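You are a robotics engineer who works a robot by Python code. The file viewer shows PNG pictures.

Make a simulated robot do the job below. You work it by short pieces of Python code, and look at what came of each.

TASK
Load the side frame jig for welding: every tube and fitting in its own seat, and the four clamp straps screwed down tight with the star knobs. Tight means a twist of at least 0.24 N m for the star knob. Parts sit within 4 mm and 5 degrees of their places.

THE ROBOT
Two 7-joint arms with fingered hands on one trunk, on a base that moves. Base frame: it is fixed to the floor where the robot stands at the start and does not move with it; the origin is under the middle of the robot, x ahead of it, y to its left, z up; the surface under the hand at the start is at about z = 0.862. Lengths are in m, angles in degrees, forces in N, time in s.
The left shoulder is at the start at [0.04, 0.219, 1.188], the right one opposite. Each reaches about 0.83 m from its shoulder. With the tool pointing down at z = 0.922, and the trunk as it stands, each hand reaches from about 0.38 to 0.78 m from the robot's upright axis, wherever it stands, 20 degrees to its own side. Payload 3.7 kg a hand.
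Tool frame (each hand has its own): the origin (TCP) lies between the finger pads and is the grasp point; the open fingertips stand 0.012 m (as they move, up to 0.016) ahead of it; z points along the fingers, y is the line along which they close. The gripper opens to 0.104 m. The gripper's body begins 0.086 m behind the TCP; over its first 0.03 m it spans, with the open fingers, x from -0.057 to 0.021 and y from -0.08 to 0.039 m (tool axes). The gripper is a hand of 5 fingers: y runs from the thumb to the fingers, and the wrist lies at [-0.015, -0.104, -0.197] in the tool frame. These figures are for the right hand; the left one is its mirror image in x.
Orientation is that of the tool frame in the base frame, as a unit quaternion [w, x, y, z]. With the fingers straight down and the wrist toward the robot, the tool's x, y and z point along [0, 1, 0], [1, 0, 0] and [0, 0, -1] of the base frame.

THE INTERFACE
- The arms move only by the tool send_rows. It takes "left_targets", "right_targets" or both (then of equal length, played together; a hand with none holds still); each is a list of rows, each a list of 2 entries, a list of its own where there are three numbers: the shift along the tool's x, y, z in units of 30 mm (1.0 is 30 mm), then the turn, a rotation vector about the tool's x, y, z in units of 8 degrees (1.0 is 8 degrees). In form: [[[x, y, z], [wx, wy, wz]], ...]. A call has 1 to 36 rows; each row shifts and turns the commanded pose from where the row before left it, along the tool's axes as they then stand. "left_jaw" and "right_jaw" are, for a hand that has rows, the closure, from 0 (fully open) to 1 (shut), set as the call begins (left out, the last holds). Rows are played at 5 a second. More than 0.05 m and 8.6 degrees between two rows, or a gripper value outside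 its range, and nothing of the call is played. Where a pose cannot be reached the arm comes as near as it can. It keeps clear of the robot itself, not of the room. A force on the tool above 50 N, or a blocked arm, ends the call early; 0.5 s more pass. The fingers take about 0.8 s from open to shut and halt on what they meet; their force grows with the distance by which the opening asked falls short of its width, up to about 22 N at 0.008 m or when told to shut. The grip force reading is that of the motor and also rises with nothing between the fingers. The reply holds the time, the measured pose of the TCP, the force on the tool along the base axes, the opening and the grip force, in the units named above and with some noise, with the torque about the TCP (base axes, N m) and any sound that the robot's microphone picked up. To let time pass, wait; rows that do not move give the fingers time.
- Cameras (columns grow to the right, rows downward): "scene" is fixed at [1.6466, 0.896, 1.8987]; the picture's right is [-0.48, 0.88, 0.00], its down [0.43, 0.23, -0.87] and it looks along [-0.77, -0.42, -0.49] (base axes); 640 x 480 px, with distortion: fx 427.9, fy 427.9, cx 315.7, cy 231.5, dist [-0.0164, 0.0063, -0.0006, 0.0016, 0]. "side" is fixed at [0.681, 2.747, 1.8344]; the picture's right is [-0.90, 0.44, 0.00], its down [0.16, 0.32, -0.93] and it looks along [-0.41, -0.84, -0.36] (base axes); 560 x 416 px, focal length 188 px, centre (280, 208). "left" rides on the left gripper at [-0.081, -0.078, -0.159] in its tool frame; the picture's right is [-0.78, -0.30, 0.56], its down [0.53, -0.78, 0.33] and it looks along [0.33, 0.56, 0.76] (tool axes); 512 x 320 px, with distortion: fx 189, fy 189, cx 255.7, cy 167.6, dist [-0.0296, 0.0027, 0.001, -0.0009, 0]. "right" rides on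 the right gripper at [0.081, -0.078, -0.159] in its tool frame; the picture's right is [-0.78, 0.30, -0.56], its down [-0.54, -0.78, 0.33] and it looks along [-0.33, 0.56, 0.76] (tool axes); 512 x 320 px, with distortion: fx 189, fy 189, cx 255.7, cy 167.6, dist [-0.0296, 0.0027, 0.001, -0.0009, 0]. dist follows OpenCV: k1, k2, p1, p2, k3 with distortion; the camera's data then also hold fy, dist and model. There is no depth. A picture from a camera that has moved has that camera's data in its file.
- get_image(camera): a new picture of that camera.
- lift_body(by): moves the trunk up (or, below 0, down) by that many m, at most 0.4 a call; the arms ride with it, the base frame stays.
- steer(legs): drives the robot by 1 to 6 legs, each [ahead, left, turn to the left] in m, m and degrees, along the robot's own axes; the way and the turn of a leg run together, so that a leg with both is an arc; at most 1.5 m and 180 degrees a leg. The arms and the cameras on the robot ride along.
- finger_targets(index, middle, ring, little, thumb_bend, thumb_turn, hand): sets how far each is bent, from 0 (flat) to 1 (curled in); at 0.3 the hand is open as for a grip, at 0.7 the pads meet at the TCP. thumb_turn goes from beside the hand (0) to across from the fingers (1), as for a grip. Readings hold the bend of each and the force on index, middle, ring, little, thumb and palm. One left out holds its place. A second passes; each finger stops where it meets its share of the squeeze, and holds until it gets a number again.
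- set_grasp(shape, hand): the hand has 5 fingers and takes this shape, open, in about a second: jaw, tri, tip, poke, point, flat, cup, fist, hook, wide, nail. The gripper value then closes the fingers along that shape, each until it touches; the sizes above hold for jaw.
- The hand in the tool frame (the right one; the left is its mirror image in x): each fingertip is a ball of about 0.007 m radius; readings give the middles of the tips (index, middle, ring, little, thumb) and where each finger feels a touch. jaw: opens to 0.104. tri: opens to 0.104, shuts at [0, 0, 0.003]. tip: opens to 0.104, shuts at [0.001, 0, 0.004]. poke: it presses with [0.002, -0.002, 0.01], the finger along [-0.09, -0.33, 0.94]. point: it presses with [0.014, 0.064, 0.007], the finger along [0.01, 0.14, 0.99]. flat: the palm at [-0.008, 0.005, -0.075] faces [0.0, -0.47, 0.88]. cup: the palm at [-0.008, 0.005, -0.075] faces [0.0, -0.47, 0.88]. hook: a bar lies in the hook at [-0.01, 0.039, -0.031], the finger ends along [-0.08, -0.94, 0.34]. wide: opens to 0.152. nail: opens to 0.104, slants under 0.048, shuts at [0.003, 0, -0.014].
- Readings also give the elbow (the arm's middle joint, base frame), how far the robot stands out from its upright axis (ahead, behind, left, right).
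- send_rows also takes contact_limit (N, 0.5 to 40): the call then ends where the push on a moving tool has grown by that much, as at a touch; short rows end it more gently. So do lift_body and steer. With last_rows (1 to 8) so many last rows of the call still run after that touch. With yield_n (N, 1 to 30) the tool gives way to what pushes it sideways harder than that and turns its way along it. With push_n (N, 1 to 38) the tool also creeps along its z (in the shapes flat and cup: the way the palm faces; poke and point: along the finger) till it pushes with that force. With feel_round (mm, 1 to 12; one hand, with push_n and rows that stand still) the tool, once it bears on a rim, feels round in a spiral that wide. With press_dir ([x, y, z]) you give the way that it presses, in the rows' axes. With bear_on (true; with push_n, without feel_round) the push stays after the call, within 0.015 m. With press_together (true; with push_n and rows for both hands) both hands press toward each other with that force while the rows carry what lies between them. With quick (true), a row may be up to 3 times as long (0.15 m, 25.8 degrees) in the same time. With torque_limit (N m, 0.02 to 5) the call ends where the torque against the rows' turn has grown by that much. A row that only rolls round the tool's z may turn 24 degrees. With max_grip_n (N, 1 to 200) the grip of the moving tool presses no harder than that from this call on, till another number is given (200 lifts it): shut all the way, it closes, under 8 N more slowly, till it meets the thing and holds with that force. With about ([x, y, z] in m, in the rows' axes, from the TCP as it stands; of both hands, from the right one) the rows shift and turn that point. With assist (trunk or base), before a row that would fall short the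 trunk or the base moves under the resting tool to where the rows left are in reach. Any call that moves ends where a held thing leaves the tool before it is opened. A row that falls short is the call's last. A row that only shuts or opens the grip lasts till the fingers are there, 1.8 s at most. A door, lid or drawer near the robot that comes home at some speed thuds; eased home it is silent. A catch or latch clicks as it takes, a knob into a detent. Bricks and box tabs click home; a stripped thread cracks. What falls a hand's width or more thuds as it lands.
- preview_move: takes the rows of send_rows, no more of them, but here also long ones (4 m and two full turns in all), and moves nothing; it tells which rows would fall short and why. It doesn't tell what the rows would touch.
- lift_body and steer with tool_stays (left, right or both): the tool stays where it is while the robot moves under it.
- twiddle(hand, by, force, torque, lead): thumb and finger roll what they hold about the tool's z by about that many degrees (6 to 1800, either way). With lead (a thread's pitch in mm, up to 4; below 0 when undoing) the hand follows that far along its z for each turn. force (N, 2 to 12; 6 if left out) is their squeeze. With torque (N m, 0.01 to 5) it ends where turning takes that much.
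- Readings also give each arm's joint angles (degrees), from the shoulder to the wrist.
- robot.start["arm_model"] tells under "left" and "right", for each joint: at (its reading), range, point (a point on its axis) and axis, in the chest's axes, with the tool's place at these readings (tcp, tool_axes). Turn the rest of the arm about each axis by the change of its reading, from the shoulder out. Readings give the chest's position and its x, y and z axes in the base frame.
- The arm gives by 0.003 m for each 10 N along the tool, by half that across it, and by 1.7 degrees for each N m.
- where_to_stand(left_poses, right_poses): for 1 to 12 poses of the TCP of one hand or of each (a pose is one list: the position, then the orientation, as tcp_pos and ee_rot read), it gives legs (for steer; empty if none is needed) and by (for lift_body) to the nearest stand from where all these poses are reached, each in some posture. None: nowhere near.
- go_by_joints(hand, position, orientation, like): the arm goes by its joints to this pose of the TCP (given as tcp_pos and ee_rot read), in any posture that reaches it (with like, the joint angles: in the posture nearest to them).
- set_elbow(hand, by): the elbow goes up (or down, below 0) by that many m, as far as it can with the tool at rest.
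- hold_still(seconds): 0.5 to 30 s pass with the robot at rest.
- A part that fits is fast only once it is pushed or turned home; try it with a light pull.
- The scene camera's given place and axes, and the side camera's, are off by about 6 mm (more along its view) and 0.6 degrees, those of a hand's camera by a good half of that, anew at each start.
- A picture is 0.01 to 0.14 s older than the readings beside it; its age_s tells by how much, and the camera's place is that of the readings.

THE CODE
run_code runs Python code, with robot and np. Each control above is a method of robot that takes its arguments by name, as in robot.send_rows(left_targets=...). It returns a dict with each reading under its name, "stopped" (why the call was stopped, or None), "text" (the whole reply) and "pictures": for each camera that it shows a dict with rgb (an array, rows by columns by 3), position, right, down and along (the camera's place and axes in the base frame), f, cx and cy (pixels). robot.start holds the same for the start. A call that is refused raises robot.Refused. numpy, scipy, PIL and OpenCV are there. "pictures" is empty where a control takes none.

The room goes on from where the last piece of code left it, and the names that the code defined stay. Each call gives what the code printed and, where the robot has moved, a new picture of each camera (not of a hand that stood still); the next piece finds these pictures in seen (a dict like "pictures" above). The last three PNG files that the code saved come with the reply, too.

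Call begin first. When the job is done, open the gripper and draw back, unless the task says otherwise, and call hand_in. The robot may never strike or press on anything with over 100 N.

Request:
begin()

```text
The code runs in /workdir/runs/start0.
clock: 0.0
left_tcp_pos: [0.3963, 0.2705, 1.1358]
left_ee_rot: [0.0, 0.707, 0.707, -0.001]
left_wrist_force: [-0.4, 0.1, 1.0]
left_torque: [-0.02, 0.0, 0.0]
left_opening: 0.1033
left_grip_force: 0.0
left_shape: jaw
left_bend: [0.3, 0.3, 0.3, 0.3, 0.3, 0.97]
left_finger forces: [0.0, 0.0, 0.0, 0.1, 0.1, 0.0]
left_fingertips: [[-0.0059, 0.0579, 0.0036], [0.011, 0.059, 0.0047], [0.0278, 0.0604, 0.0005], [0.0435, 0.0568, -0.019], [-0.0002, -0.0587, 0.002]]
left_joint angles: [-3.5, 124.4, 21.6, 129.7, 96.4, -55.8, 56.2]
left_elbow: [0.0709, 0.4775, 1.3719]
right_tcp_pos: [0.5103, -0.0612, 1.2068]
right_ee_rot: [0.0, 0.707, 0.707, 0.0]
right_wrist_force: [0.6, -0.7, -1.1]
right_torque: [-0.03, 0.01, -0.01]
right_opening: 0.1038
right_grip_force: 0.1
right_shape: jaw
right_bend: [0.3, 0.3, 0.3, 0.3, 0.3, 0.97]
right_finger forces: [0.0, 0.1, 0.0, 0.0, 0.0, 0.1]
right_fingertips: [[0.0056, 0.0579, 0.0024], [-0.0107, 0.059, 0.0038], [-0.028, 0.0589, 0.0006], [-0.0431, 0.0573, -0.0189], [0.0004, -0.059, 0.0015]]
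right_joint angles: [114.5, 25.7, -81.4, 93.7, -101.1, 93.7, -113.2]
right_elbow: [0.3056, -0.3387, 1.3135]
trunk travel left (down, up): [-0.425, 0.046]
robot x, y, heading: [-0.0018, -0.0005, -0.0]
stands out: [0.587, 0.326, 0.557, 0.404]
chest position: [0.0016, 0.0006, 1.188]
chest axes: [[1.0, 0.0, -0.0017], [0.0, 1.0, -0.001], [0.0017, 0.001, 1.0]]
at 0 s; pictures: scene, right, left, side
```

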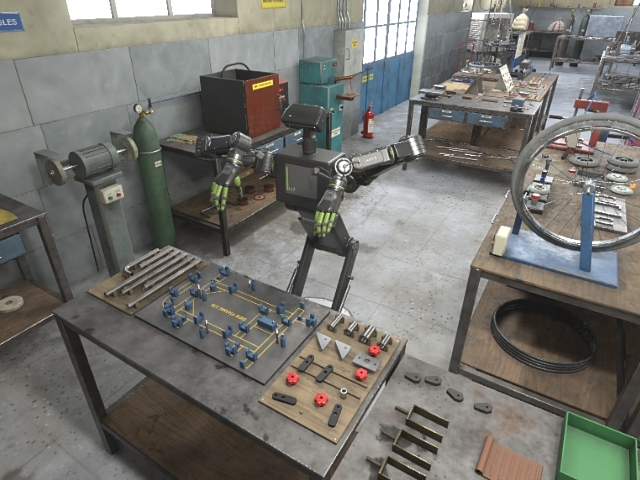

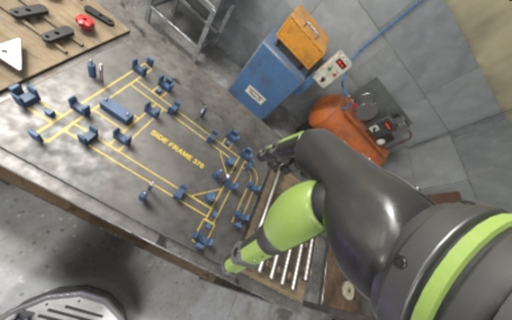

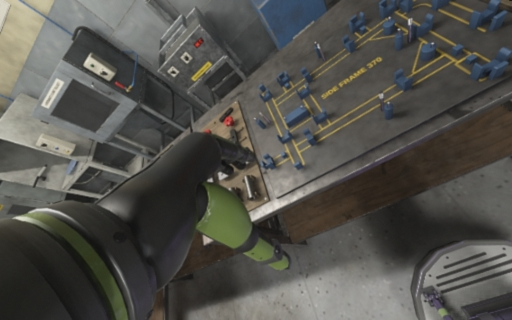

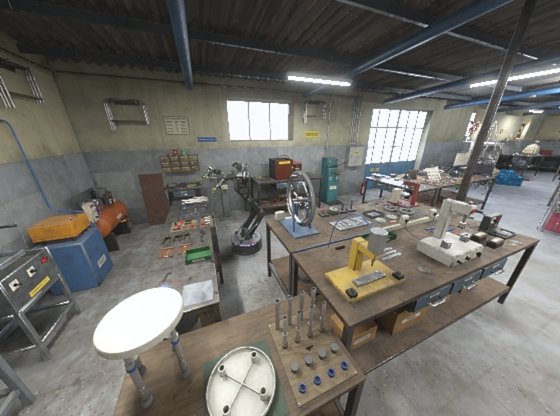

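```python
import numpy as np, cv2, time, json
from PIL import Image
print(robot.start.keys())
P=robot.start['pictures']
for k,v in P.items():
    print(k,{a:(b if a!='rgb' else b.shape) for a,b in v.items()})
print(robot.start['arm_model'])
im=P['scene']['rgb']
def crop(im,x0,y0,x1,y1,s,name):
    c=cv2.resize(im[y0:y1,x0:x1],None,fx=s,fy=s,interpolation=cv2.INTER_CUBIC)
    Image.fromarray(c).save(name)
crop(im,70,230,300,400,6,'a.png')
crop(im,240,290,430,460,6,'b.png')
```

```text
dict_keys(['stopped', 'text', 'clock', 'left_tcp_pos', 'left_ee_rot', 'left_wrist_force', 'left_torque', 'left_opening', 'left_grip_force', 'left_shape', 'left_bend', 'left_finger forces', 'left_fingertips', 'left_joint angles', 'left_elbow', 'right_tcp_pos', 'right_ee_rot', 'right_wrist_force', 'right_torque', 'right_opening', 'right_grip_force', 'right_shape', 'right_bend', 'right_finger forces', 'right_fingertips', 'right_joint angles', 'right_elbow', 'trunk travel left (down, up)', 'robot x, y, heading', 'stands out', 'chest position', 'chest axes', 'pictures', 'arm_model'])
scene {'position': array([1.6466, 0.896 , 1.8987]), 'right': array([-0.4812,  0.8766,  0.    ]), 'down': array([ 0.4269,  0.2343, -0.8734]), 'along': array([-0.7657, -0.4203, -0.4869]), 'f': 427.9, 'cx': 315.7, 'cy': 231.5, 'fy': 427.9, 'dist': array([-0.0164,  0.0063, -0.0006,  0.0016,  0.    ]), 'model': 'radial', 'age_s': 0.089, 'rgb': (480, 640, 3)}
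right {'position': array([0.4312, 0.0194, 1.3643]), 'right': array([ 0.2952, -0.7756,  0.5581]), 'down': array([-0.7771, -0.5347, -0.332 ]), 'along': array([ 0.5558, -0.3357, -0.7605]), 'f': 189.0, 'cx': 255.7, 'cy': 167.6, 'fy': 189.0, 'dist': array([-0.0296,  0.0027,  0.001 , -0.0009,  0.    ]), 'model': 'radial', 'age_s': 0.077, 'rgb': (320, 512, 3)}
left {'position': array([0.317 , 0.1901, 1.2936]), 'right': array([-0.2956, -0.777 , -0.5557]), 'down': array([-0.7767,  0.5342, -0.3337]), 'along': array([ 0.5561,  0.3331, -0.7615]), 'f': 189.0, 'cx': 255.7, 'cy': 167.6, 'fy': 189.0, 'dist': array([-0.0296,  0.0027,  0.001 , -0.0009,  0.    ]), 'model': 'radial', 'age_s': 0.076, 'rgb': (320, 512, 3)}
side {'position': array([0.681 , 2.747 , 1.8344]), 'right': array([-0.8999,  0.4362,  0.    ]), 'down': array([ 0.1561,  0.3221, -0.9337]), 'along': array([-0.4073, -0.8402, -0.358 ]), 'f': 188.0, 'cx': 280.0, 'cy': 208.0, 'age_s': 0.108, 'rgb': (416, 560, 3)}
{'left': {'at': [-3.5, 124.42, 21.61, 129.67, 96.38, -55.83, 56.16], 'range': [[-66.0, 170.0], [-23.0, 147.0], [-147.0, 147.0], [2.0, 144.0], [-164.0, 164.0], [-115.0, 115.0], [-172.0, 172.0]], 'point': [[0.038, 0.1494, 0.0008], [0.038, 0.218, 0.0009], [0.0411, 0.2964, 0.0547], [0.0675, 0.4753, 0.1851], [0.1463, 0.421, 0.181], [0.2871, 0.2842, 0.1472], [0.3203, 0.2843, 0.1034]], 'axis': [[0.0, -1.0, -0.001], [0.9982, 0.0001, -0.0593], [-0.0335, -0.8243, -0.5651], [0.3222, 0.5264, -0.7868], [-0.7069, 0.6866, 0.1699], [-0.6616, -0.5568, -0.5022], [-0.6041, -0.001, 0.7969]], 'slides': [False, False, False, False, False, False, False], 'tcp': [0.3921, 0.2695, -0.0497], 'tool_axes': [[-0.0006, 1.0, 0.0008], [1.0, 0.0006, 0.0028], [0.0028, 0.0008, -1.0]]}, 'right': {'at': [114.5, 25.7, -81.37, 93.7, -101.09, 93.72, -113.21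], 'range': [[-66.0, 170.0], [-23.0, 147.0], [-147.0, 147.0], [2.0, 144.0], [-164.0, 164.0], [-115.0, 115.0], [-172.0, 172.0]], 'point': [[0.038, -0.1518, 0.0005], [0.038, -0.2203, 0.0004], [0.1159, -0.2616, 0.0361], [0.3044, -0.3402, 0.1256], [0.3468, -0.2618, 0.1607], [0.4014, -0.0793, 0.2187], [0.4346, -0.0792, 0.1749]], 'axis': [[0.0, -1.0, -0.001], [0.4162, 0.0009, -0.9093], [0.8193, -0.434, 0.3746], [-0.4707, -0.1361, 0.8717], [0.2738, 0.9167, 0.291], [-0.7325, 0.3949, -0.5545], [0.6042, 0.0017, -0.7968]], 'slides': [False, False, False, False, False, False, False], 'tcp': [0.5064, -0.0639, 0.0218], 'tool_axes': [[-0.0003, 1.0, 0.0019], [1.0, 0.0003, 0.003], [0.003, 0.0019, -1.0]]}}
at 0 s; pictures: a.png, b.png
```

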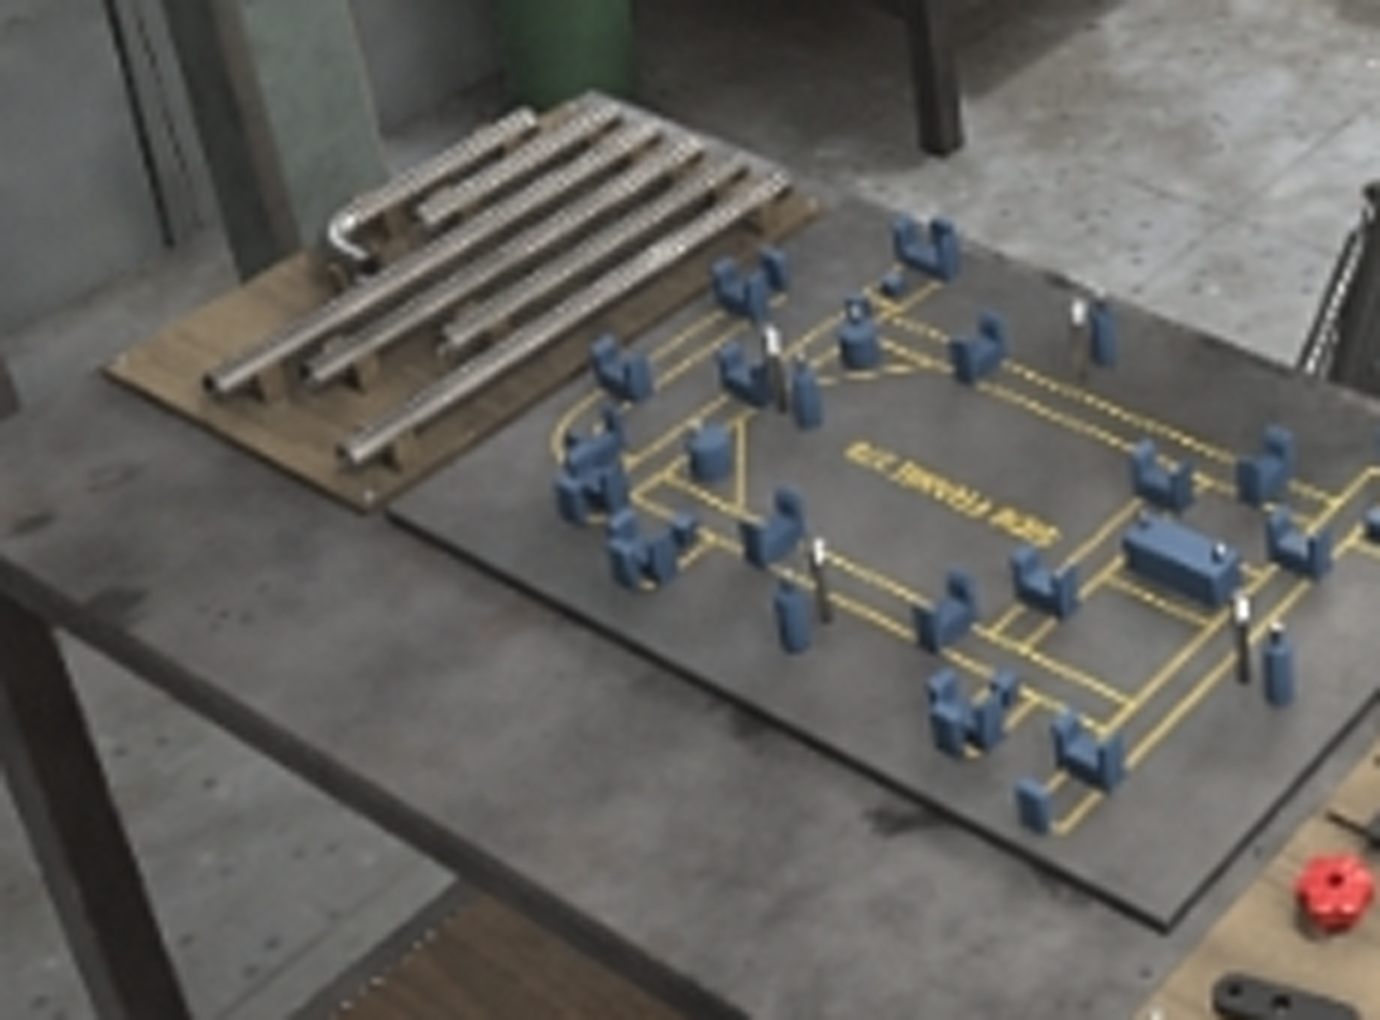

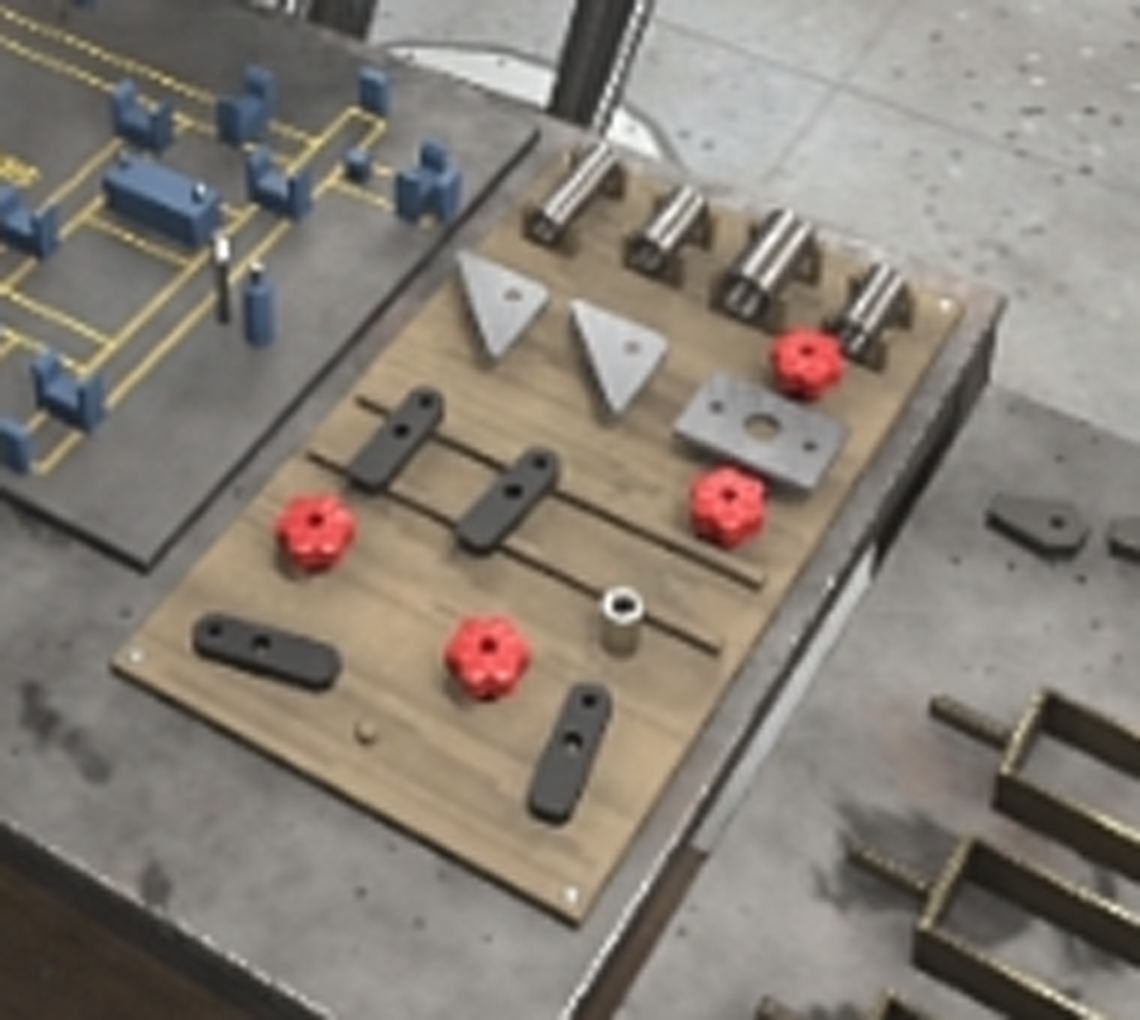

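```python
lib = r'''
import numpy as np, cv2, time, pickle
from PIL import Image
from scipy.spatial.transform import Rotation as Rot, Slerp
np.set_printoptions(precision=4, suppress=True, linewidth=160)
def A(*a): return np.array(a,float)
def q2R(q): return Rot.from_quat([q[1],q[2],q[3],q[0]]).as_matrix()
def R2q(R):
    q=Rot.from_matrix(R).as_quat(); return [float(q[3]),float(q[0]),float(q[1]),float(q[2])]
def rv(v): return Rot.from_rotvec(np.radians(np.array(v,float))).as_matrix()
def Rz(a): return rv([0,0,a])
def Rx(a): return rv([a,0,0])
def Ry(a): return rv([0,a,0])
def unit(v): v=np.array(v,float); return v/np.linalg.norm(v)
RD=np.array([[0,1,0],[1,0,0],[0,0,-1.]])
def down(yaw): return Rz(yaw)@RD
def ang(Ra,Rb): return np.degrees(np.linalg.norm(Rot.from_matrix(Ra.T@Rb).as_rotvec()))
def camR(c):
    M=np.array([c['right'],c['down'],c['along']],float).T
    u,s,vt=np.linalg.svd(M); return u@vt
def proj(c,X):
    X=np.asarray(X,float); sh=X.shape[:-1]; X=X.reshape(-1,3)
    Y=(X-c['position'])@camR(c)
    z=np.where(Y[:,2]>1e-4,Y[:,2],np.nan)
    x=Y[:,0]/z; y=Y[:,1]/z
    k1,k2,p1,p2,k3=c.get('dist',np.zeros(5))
    r2=x*x+y*y; d=1+k1*r2+k2*r2*r2+k3*r2**3
    xd=x*d+2*p1*x*y+p2*(r2+2*x*x); yd=y*d+p1*(r2+2*y*y)+2*p2*x*y
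    return np.stack([c['f']*xd+c['cx'],c.get('fy',c['f'])*yd+c['cy']],-1).reshape(sh+(2,))
def ray(c,uv):
    uv=np.asarray(uv,float); sh=uv.shape[:-1]; uv=uv.reshape(-1,2)
    xd=(uv[:,0]-c['cx'])/c['f']; yd=(uv[:,1]-c['cy'])/c.get('fy',c['f'])
    k1,k2,p1,p2,k3=c.get('dist',np.zeros(5))
    x=xd.copy(); y=yd.copy()
    for i in range(12):
        r2=x*x+y*y; d=1+k1*r2+k2*r2*r2+k3*r2**3
        x=(xd-2*p1*x*y-p2*(r2+2*x*x))/d; y=(yd-p1*(r2+2*y*y)-2*p2*x*y)/d
    v=np.stack([x,y,np.ones_like(x)],-1)@camR(c).T
    v/=np.linalg.norm(v,axis=1,keepdims=True)
    return v.reshape(sh+(3,))
def onz(c,uv,z):
    v=ray(c,uv); t=(z-c['position'][2])/v[...,2]
    return c['position']+v*t[...,None]
def tri(obs):
    M=np.zeros((3,3)); b=np.zeros(3)
    for c,uv in obs:
        v=ray(c,uv); Pm=np.eye(3)-np.outer(v,v); M+=Pm; b+=Pm@c['position']
    X=np.linalg.solve(M,b)
    return X,[float(np.linalg.norm(proj(c,X)-np.array(uv))) for c,uv in obs]
def ortho(c,x0,x1,y0,y1,z,res=0.0005,grid=0.02,lab=True):
    # picture: up=+x, left=+y
    xs=np.arange(x1,x0,-res); ys=np.arange(y1,y0,-res)
    X=np.stack(list(np.meshgrid(xs,ys,indexing='ij'))+[np.full((len(xs),len(ys)),z)],-1)
    uv=np.nan_to_num(proj(c,X),nan=-100).astype(np.float32)
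    im=cv2.remap(c['rgb'],uv[...,0],uv[...,1],cv2.INTER_CUBIC)
    if grid: im=gridon(im,x0,x1,y0,y1,res,grid)
    return im
def gridon(im,x0,x1,y0,y1,res,grid):
    im=np.ascontiguousarray(im); o=im.copy()
    gx=np.arange(np.ceil(x0/grid)*grid,x1,grid); gy=np.arange(np.ceil(y0/grid)*grid,y1,grid)
    for x in gx:
        r=int(round((x1-x)/res)); cv2.line(o,(0,r),(im.shape[1],r),(0,255,255),1)
    for y in gy:
        r=int(round((y1-y)/res)); cv2.line(o,(r,0),(r,im.shape[0]),(0,255,255),1)
    im=cv2.addWeighted(im,0.8,o,0.2,0)
    for x in gx:
        r=int(round((x1-x)/res)); cv2.putText(im,'%d'%round(x*1000),(2,r+4),0,0.4,(255,255,255),1,cv2.LINE_AA)
    for y in gy:
        r=int(round((y1-y)/res)); cv2.putText(im,'%d'%round(y*1000),(r-12,12),0,0.4,(255,255,255),1,cv2.LINE_AA)
    return im
def save(im,name): Image.fromarray(np.ascontiguousarray(im)).save(name)
def zoom(c,x0,y0,x1,y1,s,name=None,pts=None,tick=10):
    im=c['rgb'] if isinstance(c,dict) else c
    M=np.array([[s,0,-x0*s],[0,s,-y0*s]],float)
    o=cv2.warpAffine(im,M,(int((x1-x0)*s),int((y1-y0)*s)),flags=cv2.INTER_CUBIC)
    if tick:
        for x in range(int(np.ceil(x0/tick)*tick),int(x1),tick):
            cv2.line(o,(int((x-x0)*s),0),(int((x-x0)*s),6),(0,255,255),1); cv2.putText(o,str(x),(int((x-x0)*s)-10,18),0,0.35,(0,255,255),1,cv2.LINE_AA)
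        for y in range(int(np.ceil(y0/tick)*tick),int(y1),tick):
            cv2.line(o,(0,int((y-y0)*s)),(6,int((y-y0)*s)),(0,255,255),1); cv2.putText(o,str(y),(8,int((y-y0)*s)+4),0,0.35,(0,255,255),1,cv2.LINE_AA)
    if pts is not None:
        for p in np.asarray(pts).reshape(-1,2):
            if np.all(np.isfinite(p)): cv2.circle(o,(int(round((p[0]-x0)*s)),int(round((p[1]-y0)*s))),2,(255,0,255),-1)
    if name: save(o,name)
    return o
'''
open('lib.py','w').write(lib); exec(lib)
sc=robot.start['pictures']['scene']
save(ortho(sc,0.2,1.0,-0.8,0.8,0.862,0.001,0.05),'a.png')
save(ortho(robot.start['pictures']['right'],0.2,1.0,-0.8,0.8,0.862,0.001,0.05),'b.png')
save(ortho(robot.start['pictures']['left'],0.2,1.0,-0.8,0.8,0.862,0.001,0.05),'c.png')
```

```text
at 0 s; pictures: a.png, b.png, c.png
```

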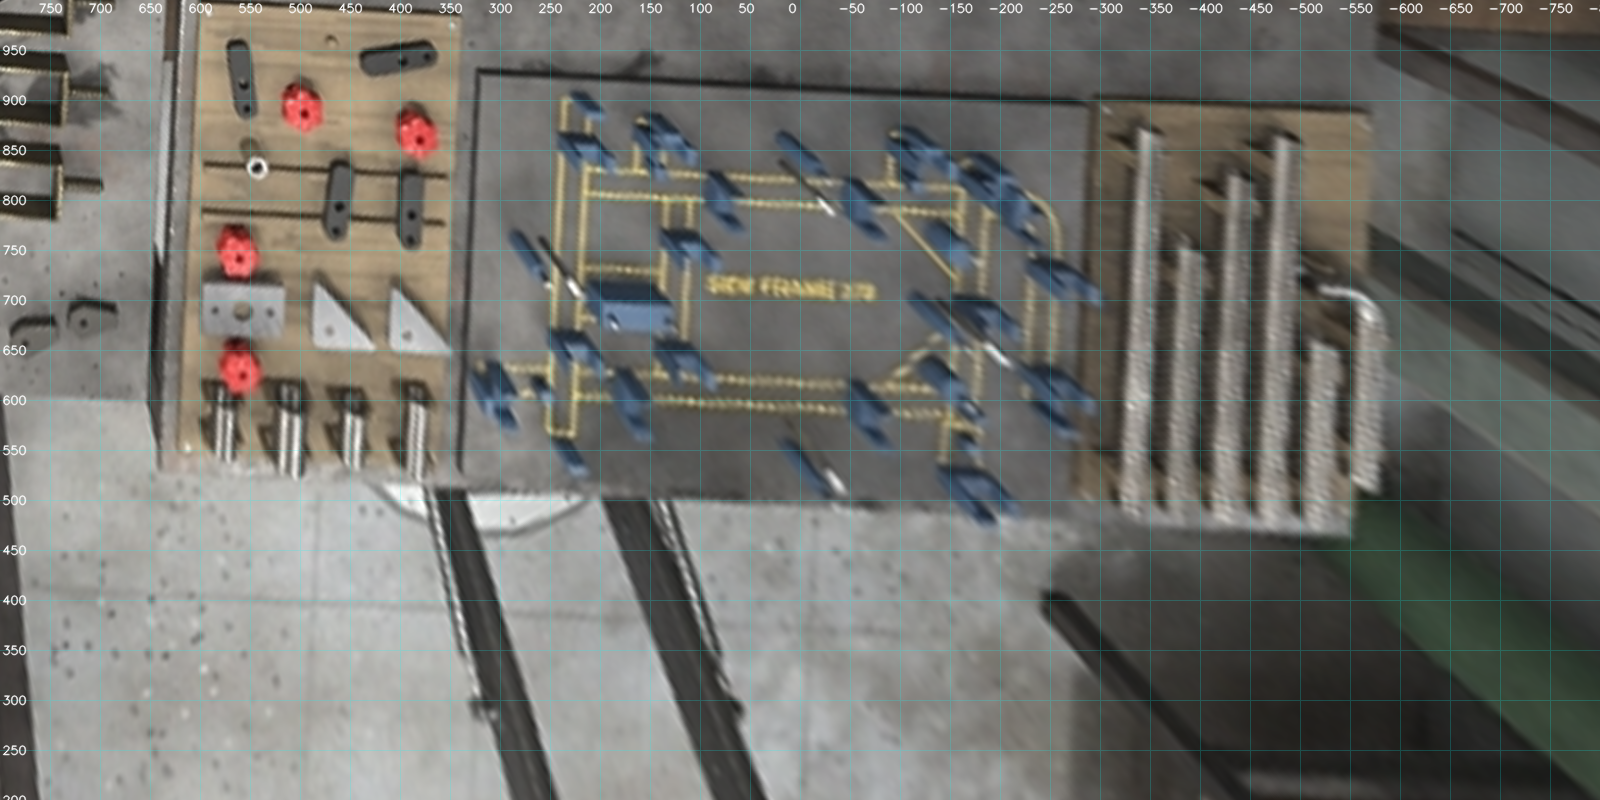

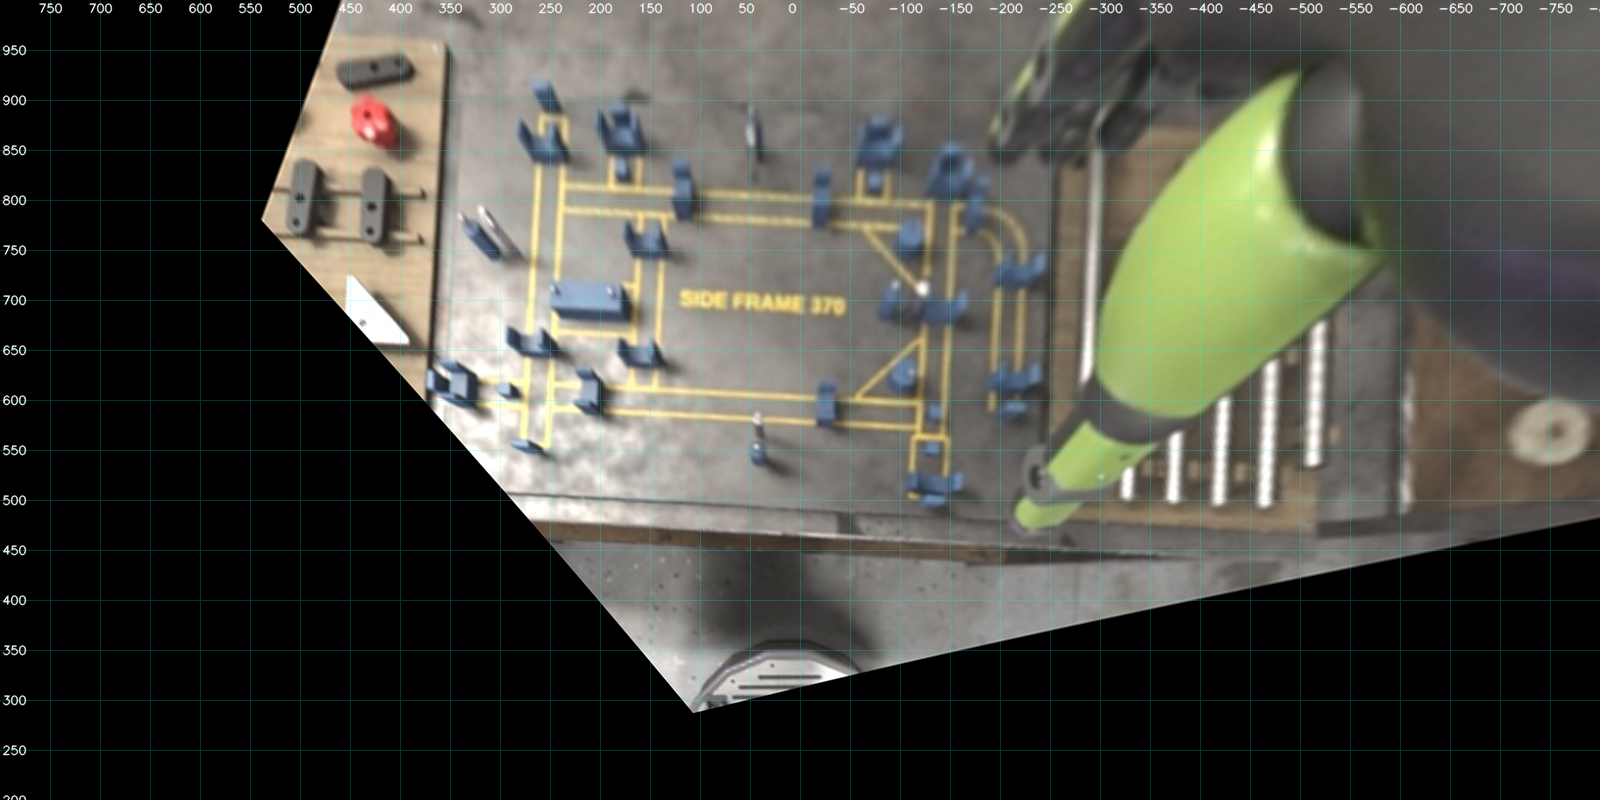

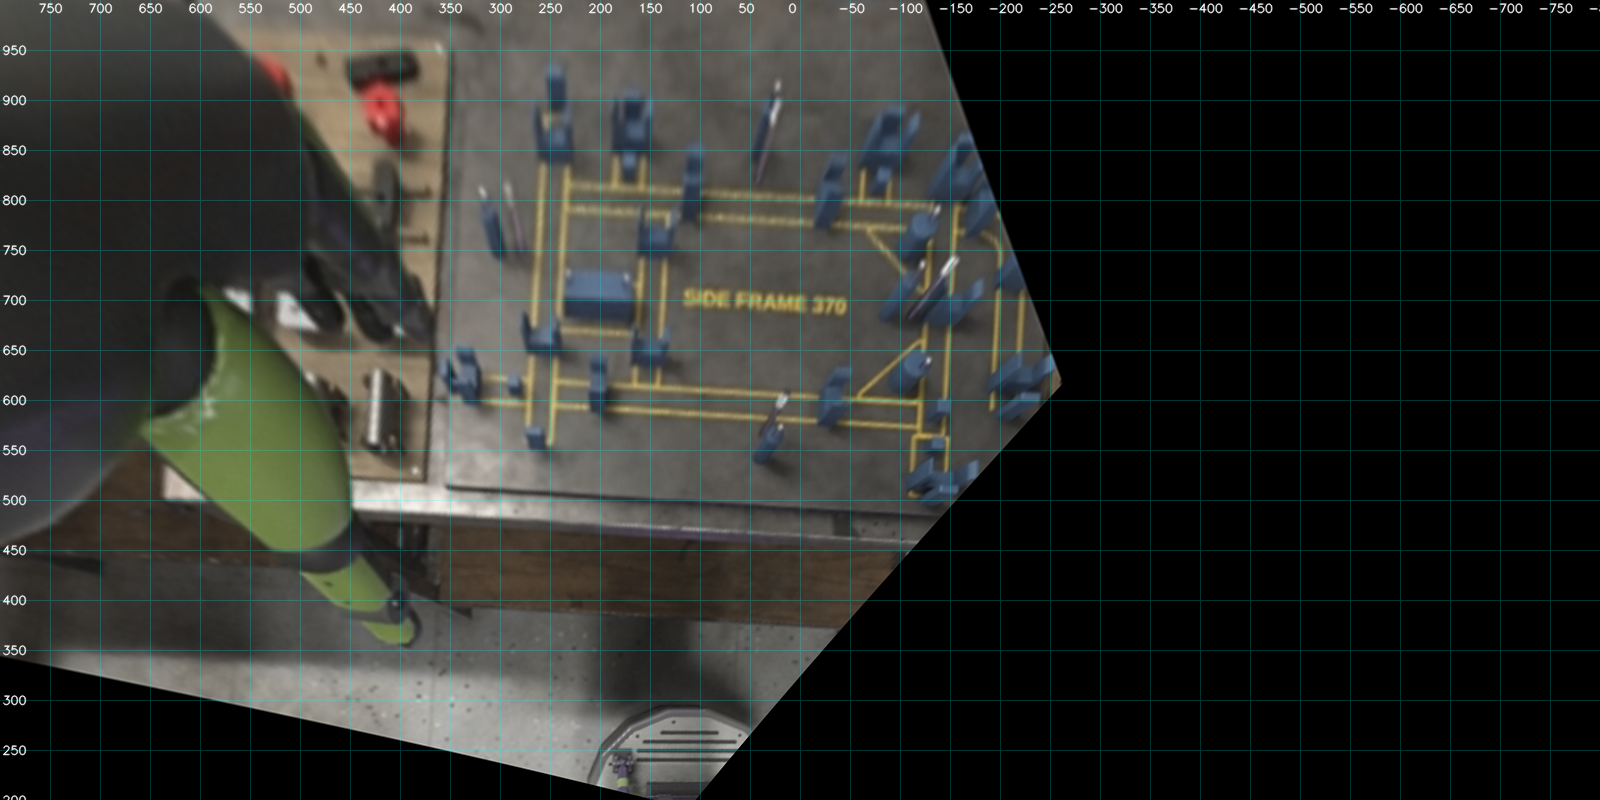

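```python
lib2 = r'''
S=dict(robot.start)
LOG=[]
def upd(r):
    for k,v in r.items():
        if k not in('pictures',): S[k]=v
    return r
def pose(h,r=None):
    r=S if r is None else r
    return np.array(r[h+'_tcp_pos'],float), q2R(r[h+'_ee_rot'])
def mkrows(p0,R0,wps,step=0.03,astep=7.0):
    rows=[]; p=np.array(p0,float); R=R0
    for (p1,R1) in wps:
        p1=np.array(p1,float); R1=R if R1 is None else R1
        w=Rot.from_matrix(R.T@R1).as_rotvec(); a=np.degrees(np.linalg.norm(w))
        n=max(1,int(np.ceil(np.linalg.norm(p1-p)/step-1e-6)),int(np.ceil(a/astep-1e-6)))
        dp=(p1-p)/n; dR=Rot.from_rotvec(w/n).as_matrix()
        for i in range(n):
            rows.append([(R.T@dp/0.03).tolist(),(np.degrees(w/n)/8).tolist()]); R=R@dR
        p=p1; R=R1
    return rows
Z0=[[0,0,0],[0,0,0]]
def brief(h,r=None):
    r=S if r is None else r
    p,R=pose(h,r)
    return '%s p=%s z=%s y=%s F=%s T=%s open=%.4f grip=%.1f stop=%s'%(h,p,np.round(R[:,2],3),np.round(R[:,1],3),r[h+'_wrist_force'],r[h+'_torque'],r[h+'_opening'],r[h+'_grip_force'],r.get('stopped'))
def send(h,rows,jaw=None,**kw):
    r=None
    for i in range(0,len(rows),36):
        a={h+'_targets':rows[i:i+36]}
        if jaw is not None: a[h+'_jaw']=float(jaw)
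        r=upd(robot.send_rows(**a,**kw))
        LOG.append(r['text'])
        if r['stopped']: break
    return r
def prev(h,p,R):
    p0,R0=pose(h)
    rows=mkrows(p0,R0,[(p,R)],0.3,40)
    return robot.preview_move(**{h+'_targets':rows})
def move(h,p,R=None,step=0.03,astep=7.0,jaw=None,quiet=False,**kw):
    p0,R0=pose(h)
    r=send(h,mkrows(p0,R0,[(p,R)],step,astep),jaw,**kw)
    p1,R1=pose(h); e=np.linalg.norm(p1-p); ea=ang(R1,R0 if R is None else R)
    if not quiet or r['stopped'] or e>0.004 or ea>2: print(brief(h),'err %.1fmm %.1fdeg'%(e*1000,ea))
    return r
PICS=[]
def snap(cam,tag=''):
    r=robot.get_image(camera=cam); upd(r)
    c=dict(r['pictures'][cam]); c['cam']=cam; c['tag']=tag
    if cam in('left','right'): c['tp'],c['tR']=pose(cam,r)
    c['base']=r.get('robot x, y, heading'); c['id']=len(PICS)
    PICS.append(c); return c
'''
open('lib2.py','w').write(lib2); exec(lib2)
r=robot.get_image(camera='right'); print(r['text']); print(r.keys())
ps=[];qs=[];cp=[]
for i in range(8):
    c=snap('right'); ps.append(c['tp']); qs.append(Rot.from_matrix(RD.T@c['tR']).as_rotvec()); cp.append(c['tR'].T@(c['position']-c['tp']))
    print(c['tp'],np.degrees(qs[-1]),c['position'],c['along'],c['base'])
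r=prev('right',A(0.6,-0.1,1.0),RD); print(r['text'])
r=prev('left',A(0.6,0.3,1.0),RD); print(r['text'])
```

```text
taken
dict_keys(['stopped', 'text', 'taken', 'pictures'])
Traceback (most recent call last):
  File "code3", line 59, in <module>
    c=snap('right'); ps.append(c['tp']); qs.append(Rot.from_matrix(RD.T@c['tR']).as_rotvec()); cp.append(c['tR'].T@(c['position']-c['tp']))
KeyError: 'right_tcp_pos'
at 0 s; pictures: none, as the robot has not moved
```

```python
print(r['taken'], {k:v for k,v in r['pictures']['right'].items() if k!='rgb'})
def snap(cam,tag=''):
    r=robot.get_image(camera=cam)
    c=dict(r['pictures'][cam]); c['cam']=cam; c['tag']=tag
    if cam in('left','right'): c['tp'],c['tR']=pose(cam)
    c['base']=S.get('robot x, y, heading'); c['id']=len(PICS)
    PICS.append(c); return c
for i in range(5):
    c=snap('right'); print(c['position'],c['along'],c['right'])
for i in range(5):
    r=upd(robot.hold_still(seconds=0.5)); print(r['right_tcp_pos'],r['right_ee_rot'],r['robot x, y, heading'],r['right_wrist_force'])
    c=snap('right'); print('   ',c['position'],c['along'],c['right'], c['tR'].T@(c['position']-c['tp']))
print(r['text'])
r=prev('right',A(0.6,-0.1,1.0),RD); print(r['text'],r.keys())
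r=prev('left',A(0.6,0.3,1.0),RD); print(r['text'])
r=prev('left',A(0.95,0.3,0.9),RD); print(r['text'])
```

```text
{'position': array([0.4312, 0.0194, 1.3643]), 'right': array([ 0.2952, -0.7756,  0.5581]), 'down': array([-0.7771, -0.5347, -0.332 ]), 'along': array([ 0.5558, -0.3357, -0.7605]), 'f': 189.0, 'cx': 255.7, 'cy': 167.6, 'fy': 189.0, 'dist': array([-0.0296,  0.0027,  0.001 , -0.0009,  0.    ]), 'model': 'radial', 'age_s': 0.077}
[0.4312 0.0194 1.3643] [ 0.5558 -0.3357 -0.7605] [ 0.2952 -0.7756  0.5581]
[0.4312 0.0194 1.3643] [ 0.5558 -0.3357 -0.7605] [ 0.2952 -0.7756  0.5581]
[0.4312 0.0194 1.3643] [ 0.5558 -0.3357 -0.7605] [ 0.2952 -0.7756  0.5581]
[0.4312 0.0194 1.3643] [ 0.5558 -0.3357 -0.7605] [ 0.2952 -0.7756  0.5581]
[0.4312 0.0194 1.3643] [ 0.5558 -0.3357 -0.7605] [ 0.2952 -0.7756  0.5581]
[0.5098, -0.0609, 1.2068] [0.0, 0.707, 0.707, -0.001] [-0.0018, -0.0005, -0.0] [0.0, -0.6, -0.2]
    [0.4309 0.0198 1.3643] [ 0.5549 -0.3366 -0.7608] [ 0.2955 -0.7752  0.5585] [ 0.0805 -0.0791 -0.1575]
[0.5098, -0.0609, 1.2068] [0.0, 0.707, 0.707, -0.001] [-0.0018, -0.0005, -0.0] [0.2, -0.3, -0.5]
    [0.4308 0.0199 1.3643] [ 0.5551 -0.3365 -0.7606] [ 0.2957 -0.775   0.5586] [ 0.0806 -0.0792 -0.1575]
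[0.5098, -0.0609, 1.2068] [0.0, 0.707, 0.707, -0.001] [-0.0018, -0.0005, -0.0] [0.1, -0.4, 0.2]
    [0.4308 0.0199 1.3643] [ 0.5551 -0.3364 -0.7607] [ 0.2957 -0.775   0.5586] [ 0.0806 -0.0792 -0.1575]
[0.5098, -0.0609, 1.2068] [0.0, 0.707, 0.707, -0.001] [-0.0018, -0.0005, -0.0] [-0.3, -0.1, 0.1]
    [0.4308 0.0198 1.3643] [ 0.555  -0.3365 -0.7607] [ 0.2957 -0.775   0.5586] [ 0.0805 -0.0792 -0.1575]
[0.5098, -0.0609, 1.2068] [0.0, 0.707, 0.707, -0.001] [-0.0018, -0.0005, -0.0] [0.4, -0.2, -0.2]
    [0.4309 0.0198 1.3643] [ 0.555  -0.3365 -0.7607] [ 0.2957 -0.775   0.5586] [ 0.0805 -0.0791 -0.1575]
clock: 2.5
left_tcp_pos: [0.395, 0.2721, 1.1358]
left_ee_rot: [-0.001, 0.707, 0.707, -0.001]
left_wrist_force: [-1.2, -0.1, -0.6]
left_mean force: [0.0, -0.11, 0.11]
left_torque: [0.0, -0.01, 0.02]
left_opening: 0.1033
left_grip_force: 0.0
left_shape: jaw
left_bend: [0.3, 0.3, 0.3, 0.3, 0.3, 0.97]
left_finger forces: [0.1, 0.0, 0.0, 0.0, 0.0, 0.0]
left_fingertips: [[-0.0059, 0.0579, 0.0036], [0.011, 0.059, 0.0047], [0.0278, 0.0604, 0.0005], [0.0435, 0.0568, -0.019], [-0.0002, -0.0587, 0.002]]
left_joint angles: [-3.4, 124.3, 21.5, 129.7, 96.4, -55.9, 56.1]
left_elbow: [0.0709, 0.4775, 1.3719]
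right_tcp_pos: [0.5098, -0.0609, 1.2068]
right_ee_rot: [0.0, 0.707, 0.707, -0.001]
right_wrist_force: [0.4, -0.2, -0.2]
right_mean force: [-0.23, 0.3, 0.11]
right_torque: [0.02, 0.0, 0.01]
right_opening: 0.1038
right_grip_force: 0.0
right_shape: jaw
right_bend: [0.3, 0.3, 0.3, 0.3, 0.3, 0.97]
right_finger forces: [0.0, 0.0, 0.0, 0.1, 0.0, 0.0]
right_fingertips: [[0.0056, 0.0579, 0.0024], [-0.0107, 0.059, 0.0038], [-0.028, 0.0589, 0.0006], [-0.0431, 0.0573, -0.0189], [0.0004, -0.059, 0.0015]]
right_joint angles: [114.5, 25.6, -81.4, 93.7, -101.0, 93.8, -113.2]
right_elbow: [0.3056, -0.3387, 1.3135]
trunk travel left (down, up): [-0.425, 0.046]
robot x, y, heading: [-0.0018, -0.0005, -0.0]
stands out: [0.586, 0.326, 0.557, 0.404]
chest position: [0.0016, 0.0006, 1.188]
chest axes: [[1.0, 0.0, -0.0017], [0.0, 1.0, -0.001], [0.0017, 0.001, 1.0]]
every row is in reach
right fingertips at the last pose, as now bent (base frame): [[0.658, -0.095, 0.999], [0.659, -0.112, 0.998], [0.659, -0.129, 1.002], [0.657, -0.144, 1.021], [0.541, -0.101, 0.999]] dict_keys(['stopped', 'text', 'every row is in reach', 'right fingertips at the last pose, as now bent (base frame)', 'pictures'])
every row is in reach
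left fingertips at the last pose, as now bent (base frame): [[0.658, 0.293, 0.999], [0.659, 0.31, 0.998], [0.66, 0.327, 1.002], [0.657, 0.342, 1.021], [0.541, 0.299, 0.999]]
left hand would fall short: row 2, 3 (row 2: joint 1, 2 at its end (1 is at the shoulder); short by 0.099 m and 0.0 degrees; no clear posture reaches the last pose from here; it does with the base 0.3 m ahead and 0.0 to the left; with assist the robot looks for a place from which the rows are in reach)
left fingertips at the last pose, as now bent (base frame): [[1.008, 0.293, 0.9], [1.009, 0.31, 0.899], [1.01, 0.327, 0.903], [1.007, 0.342, 0.922], [0.891, 0.299, 0.9]]
at 3 s; pictures: scene, side
```

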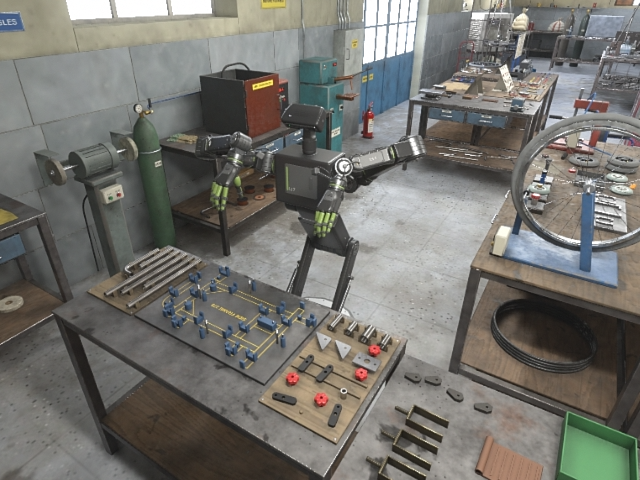

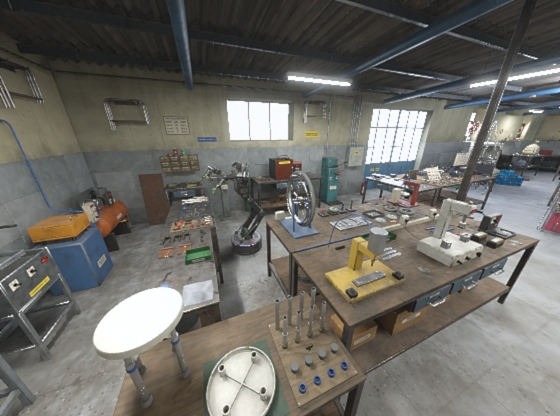

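```python
r=upd(robot.steer(legs=[[0.12,0,0]])); print(r['stopped'],r['robot x, y, heading'],r['stands out'],brief('right'))
def snapi(h,tag=''):
    c=snap(h,tag); 
    if h!='scene': print(c['id'],'cam in tool',c['tR'].T@(c['position']-c['tp']),np.degrees(Rot.from_matrix(c['tR'].T@camR(c)).as_rotvec()),S[h+'_joint angles'])
    return c
snapi('right')
move('right',A(0.62,-0.10,1.05),RD); c=snapi('right')
save(zoom(c,0,0,512,320,3,tick=50),'a.png')
```

```text
None [0.1176, 0.0006, -0.2] [0.587, 0.326, 0.557, 0.404] right p=[ 0.6286 -0.0635  1.2065] z=[-0.001 -0.001 -1.   ] y=[ 1.    -0.004 -0.001] F=[-0.6, -0.1, -0.4] T=[0.01, 0.01, -0.03] open=0.1036 grip=0.0 stop=None
10 cam in tool [ 0.0815 -0.0787 -0.1578] [-38.602   38.3456 143.5766] [114.5, 25.6, -81.4, 93.7, -101.0, 93.8, -113.2]
right p=[ 0.6187 -0.1014  1.0522] z=[-0.001 -0.001 -1.   ] y=[ 1.    -0.004 -0.001] F=[0.1, 0.1, 0.0] T=[-0.02, -0.02, 0.02] open=0.1036 grip=0.1 stop=None err 2.9mm 0.3deg
11 cam in tool [ 0.0812 -0.0799 -0.1575] [-38.5962  38.56   143.5376] [99.8, 36.8, -89.8, 112.1, -116.3, 83.5, -103.3]
at 7 s; pictures: scene, right, left, side, a.png
```

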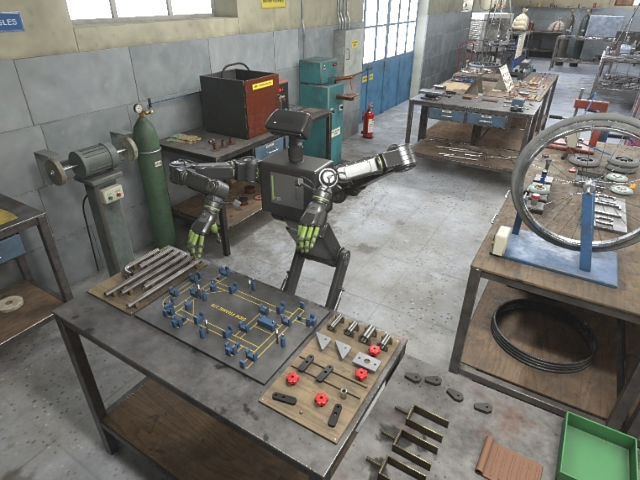

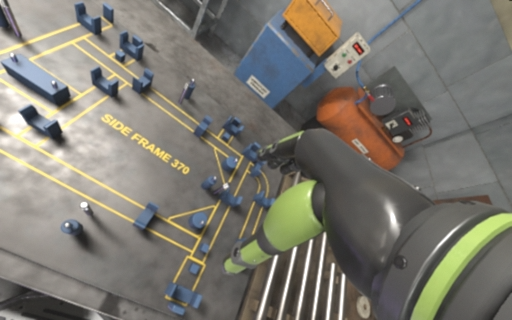

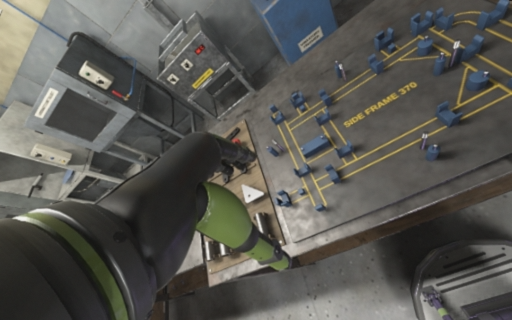

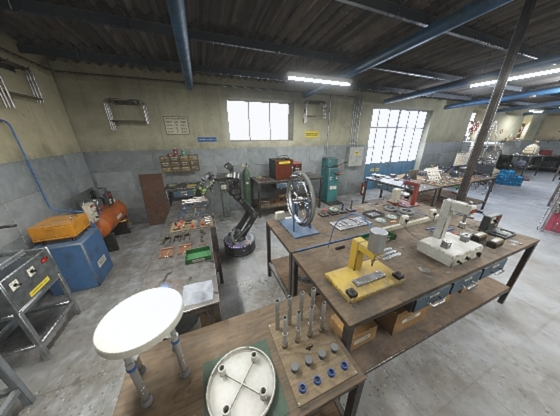

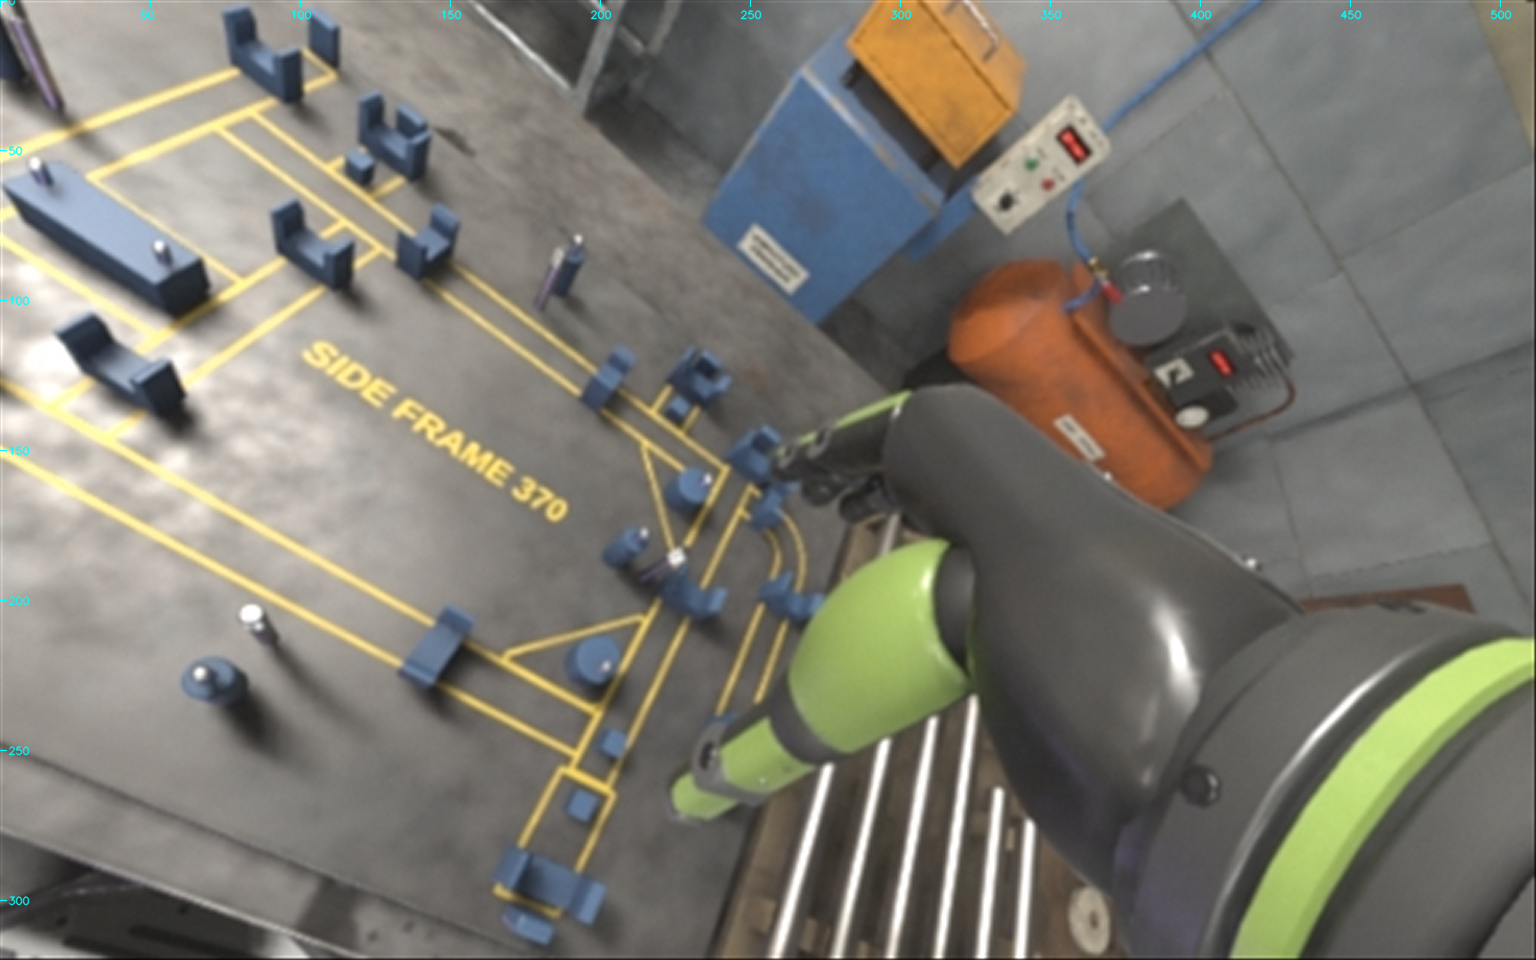

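```python
move('left',A(0.50,0.45,1.12),RD,step=0.04)
SURV=[]
def reach(h,p,R):
    r=prev(h,p,R); return 'every row is in reach' in r['text']
plan=[((0.62,0.08,1.0),down(20)),((0.74,0.10,1.0),down(30)),((0.82,0.0,1.0),down(15)),((0.72,-0.05,1.0),down(0)),((0.82,-0.15,1.0),down(0)),((0.72,-0.2,1.0),down(-20)),((0.6,-0.2,1.0),down(0)),
      ((0.6,-0.35,1.0),down(0)),((0.72,-0.38,1.0),down(10)),((0.8,-0.42,1.0),down(-10)),((0.7,-0.52,1.0),down(-10)),((0.6,-0.55,1.0),down(-30)),((0.6,-0.62,1.0),down(0))]
for p,R in plan:
    if not reach('right',A(*p),R): print('skip',p); continue
    move('right',A(*p),R,step=0.04,quiet=True); upd(robot.hold_still(seconds=0.5)); SURV.append(snapi('right','surv'))
save(np.vstack([np.hstack([PICS[-i]['rgb'] for i in (1,2,3)]),np.hstack([PICS[-i]['rgb'] for i in (4,5,6)]),np.hstack([PICS[-i]['rgb'] for i in (7,8,9)])]),'a.png')
```

```text
left p=[0.5014 0.45   1.1211] z=[-0.003 -0.003 -1.   ] y=[ 1.    -0.003 -0.003] F=[-0.3, -0.2, 0.1] T=[-0.01, 0.03, -0.01] open=0.1036 grip=0.1 stop=None err 1.8mm 0.3deg
12 cam in tool [ 0.0824 -0.0784 -0.1559] [-38.8295  38.6962 143.7072] [93.2, 11.2, -92.3, 94.6, -121.3, 72.2, -111.0]
13 cam in tool [ 0.0819 -0.0791 -0.1578] [-38.661   38.6473 143.6203] [90.8, -0.3, -89.2, 56.5, -108.5, 58.4, -148.0]
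14 cam in tool [ 0.0804 -0.079  -0.158 ] [-38.4714  38.7457 143.5024] [90.6, 1.0, -88.3, 38.3, -106.3, 57.2, -153.8]
15 cam in tool [ 0.0817 -0.0781 -0.1573] [-38.7873  38.448  143.6263] [94.7, 21.5, -95.0, 84.3, -119.5, 71.2, -111.0]
16 cam in tool [ 0.0815 -0.0775 -0.1574] [-38.5716  38.4374 143.5464] [92.0, 20.8, -92.7, 55.1, -110.5, 59.6, -139.6]
17 cam in tool [ 0.0815 -0.0787 -0.1574] [-38.6781  38.6143 143.5885] [96.1, 37.2, -96.7, 89.9, -121.2, 76.8, -102.5]
18 cam in tool [ 0.0819 -0.0787 -0.1578] [-38.6001  38.5301 143.6492] [96.7, 55.5, -96.3, 120.2, -121.9, 72.8, -109.8]
19 cam in tool [ 0.0811 -0.0797 -0.1569] [-38.5001  38.4794 143.571 ] [95.5, 77.4, -94.2, 113.7, -112.2, 61.1, -137.9]
20 cam in tool [ 0.0818 -0.0788 -0.1573] [-38.6939  38.5019 143.6583] [91.8, 60.4, -91.7, 78.5, -94.9, 53.4, -170.0]
21 cam in tool [ 0.0824 -0.0784 -0.1583] [-38.639   38.5774 143.6877] [92.5, 43.7, -93.7, 49.6, -99.0, 54.2, -160.4]
22 cam in tool [ 0.0821 -0.0776 -0.1555] [-38.742   38.6339 143.6345] [95.5, 66.4, -96.1, 67.9, -96.1, 53.6, -165.7]
23 cam in tool [ 0.0825 -0.0783 -0.1578] [-38.9619  38.2951 143.7733] [97.5, 84.0, -96.5, 92.9, -114.4, 62.6, -135.4]
skip (0.6, -0.62, 1.0)
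at 30 s; pictures: scene, right, left, side, a.png
```

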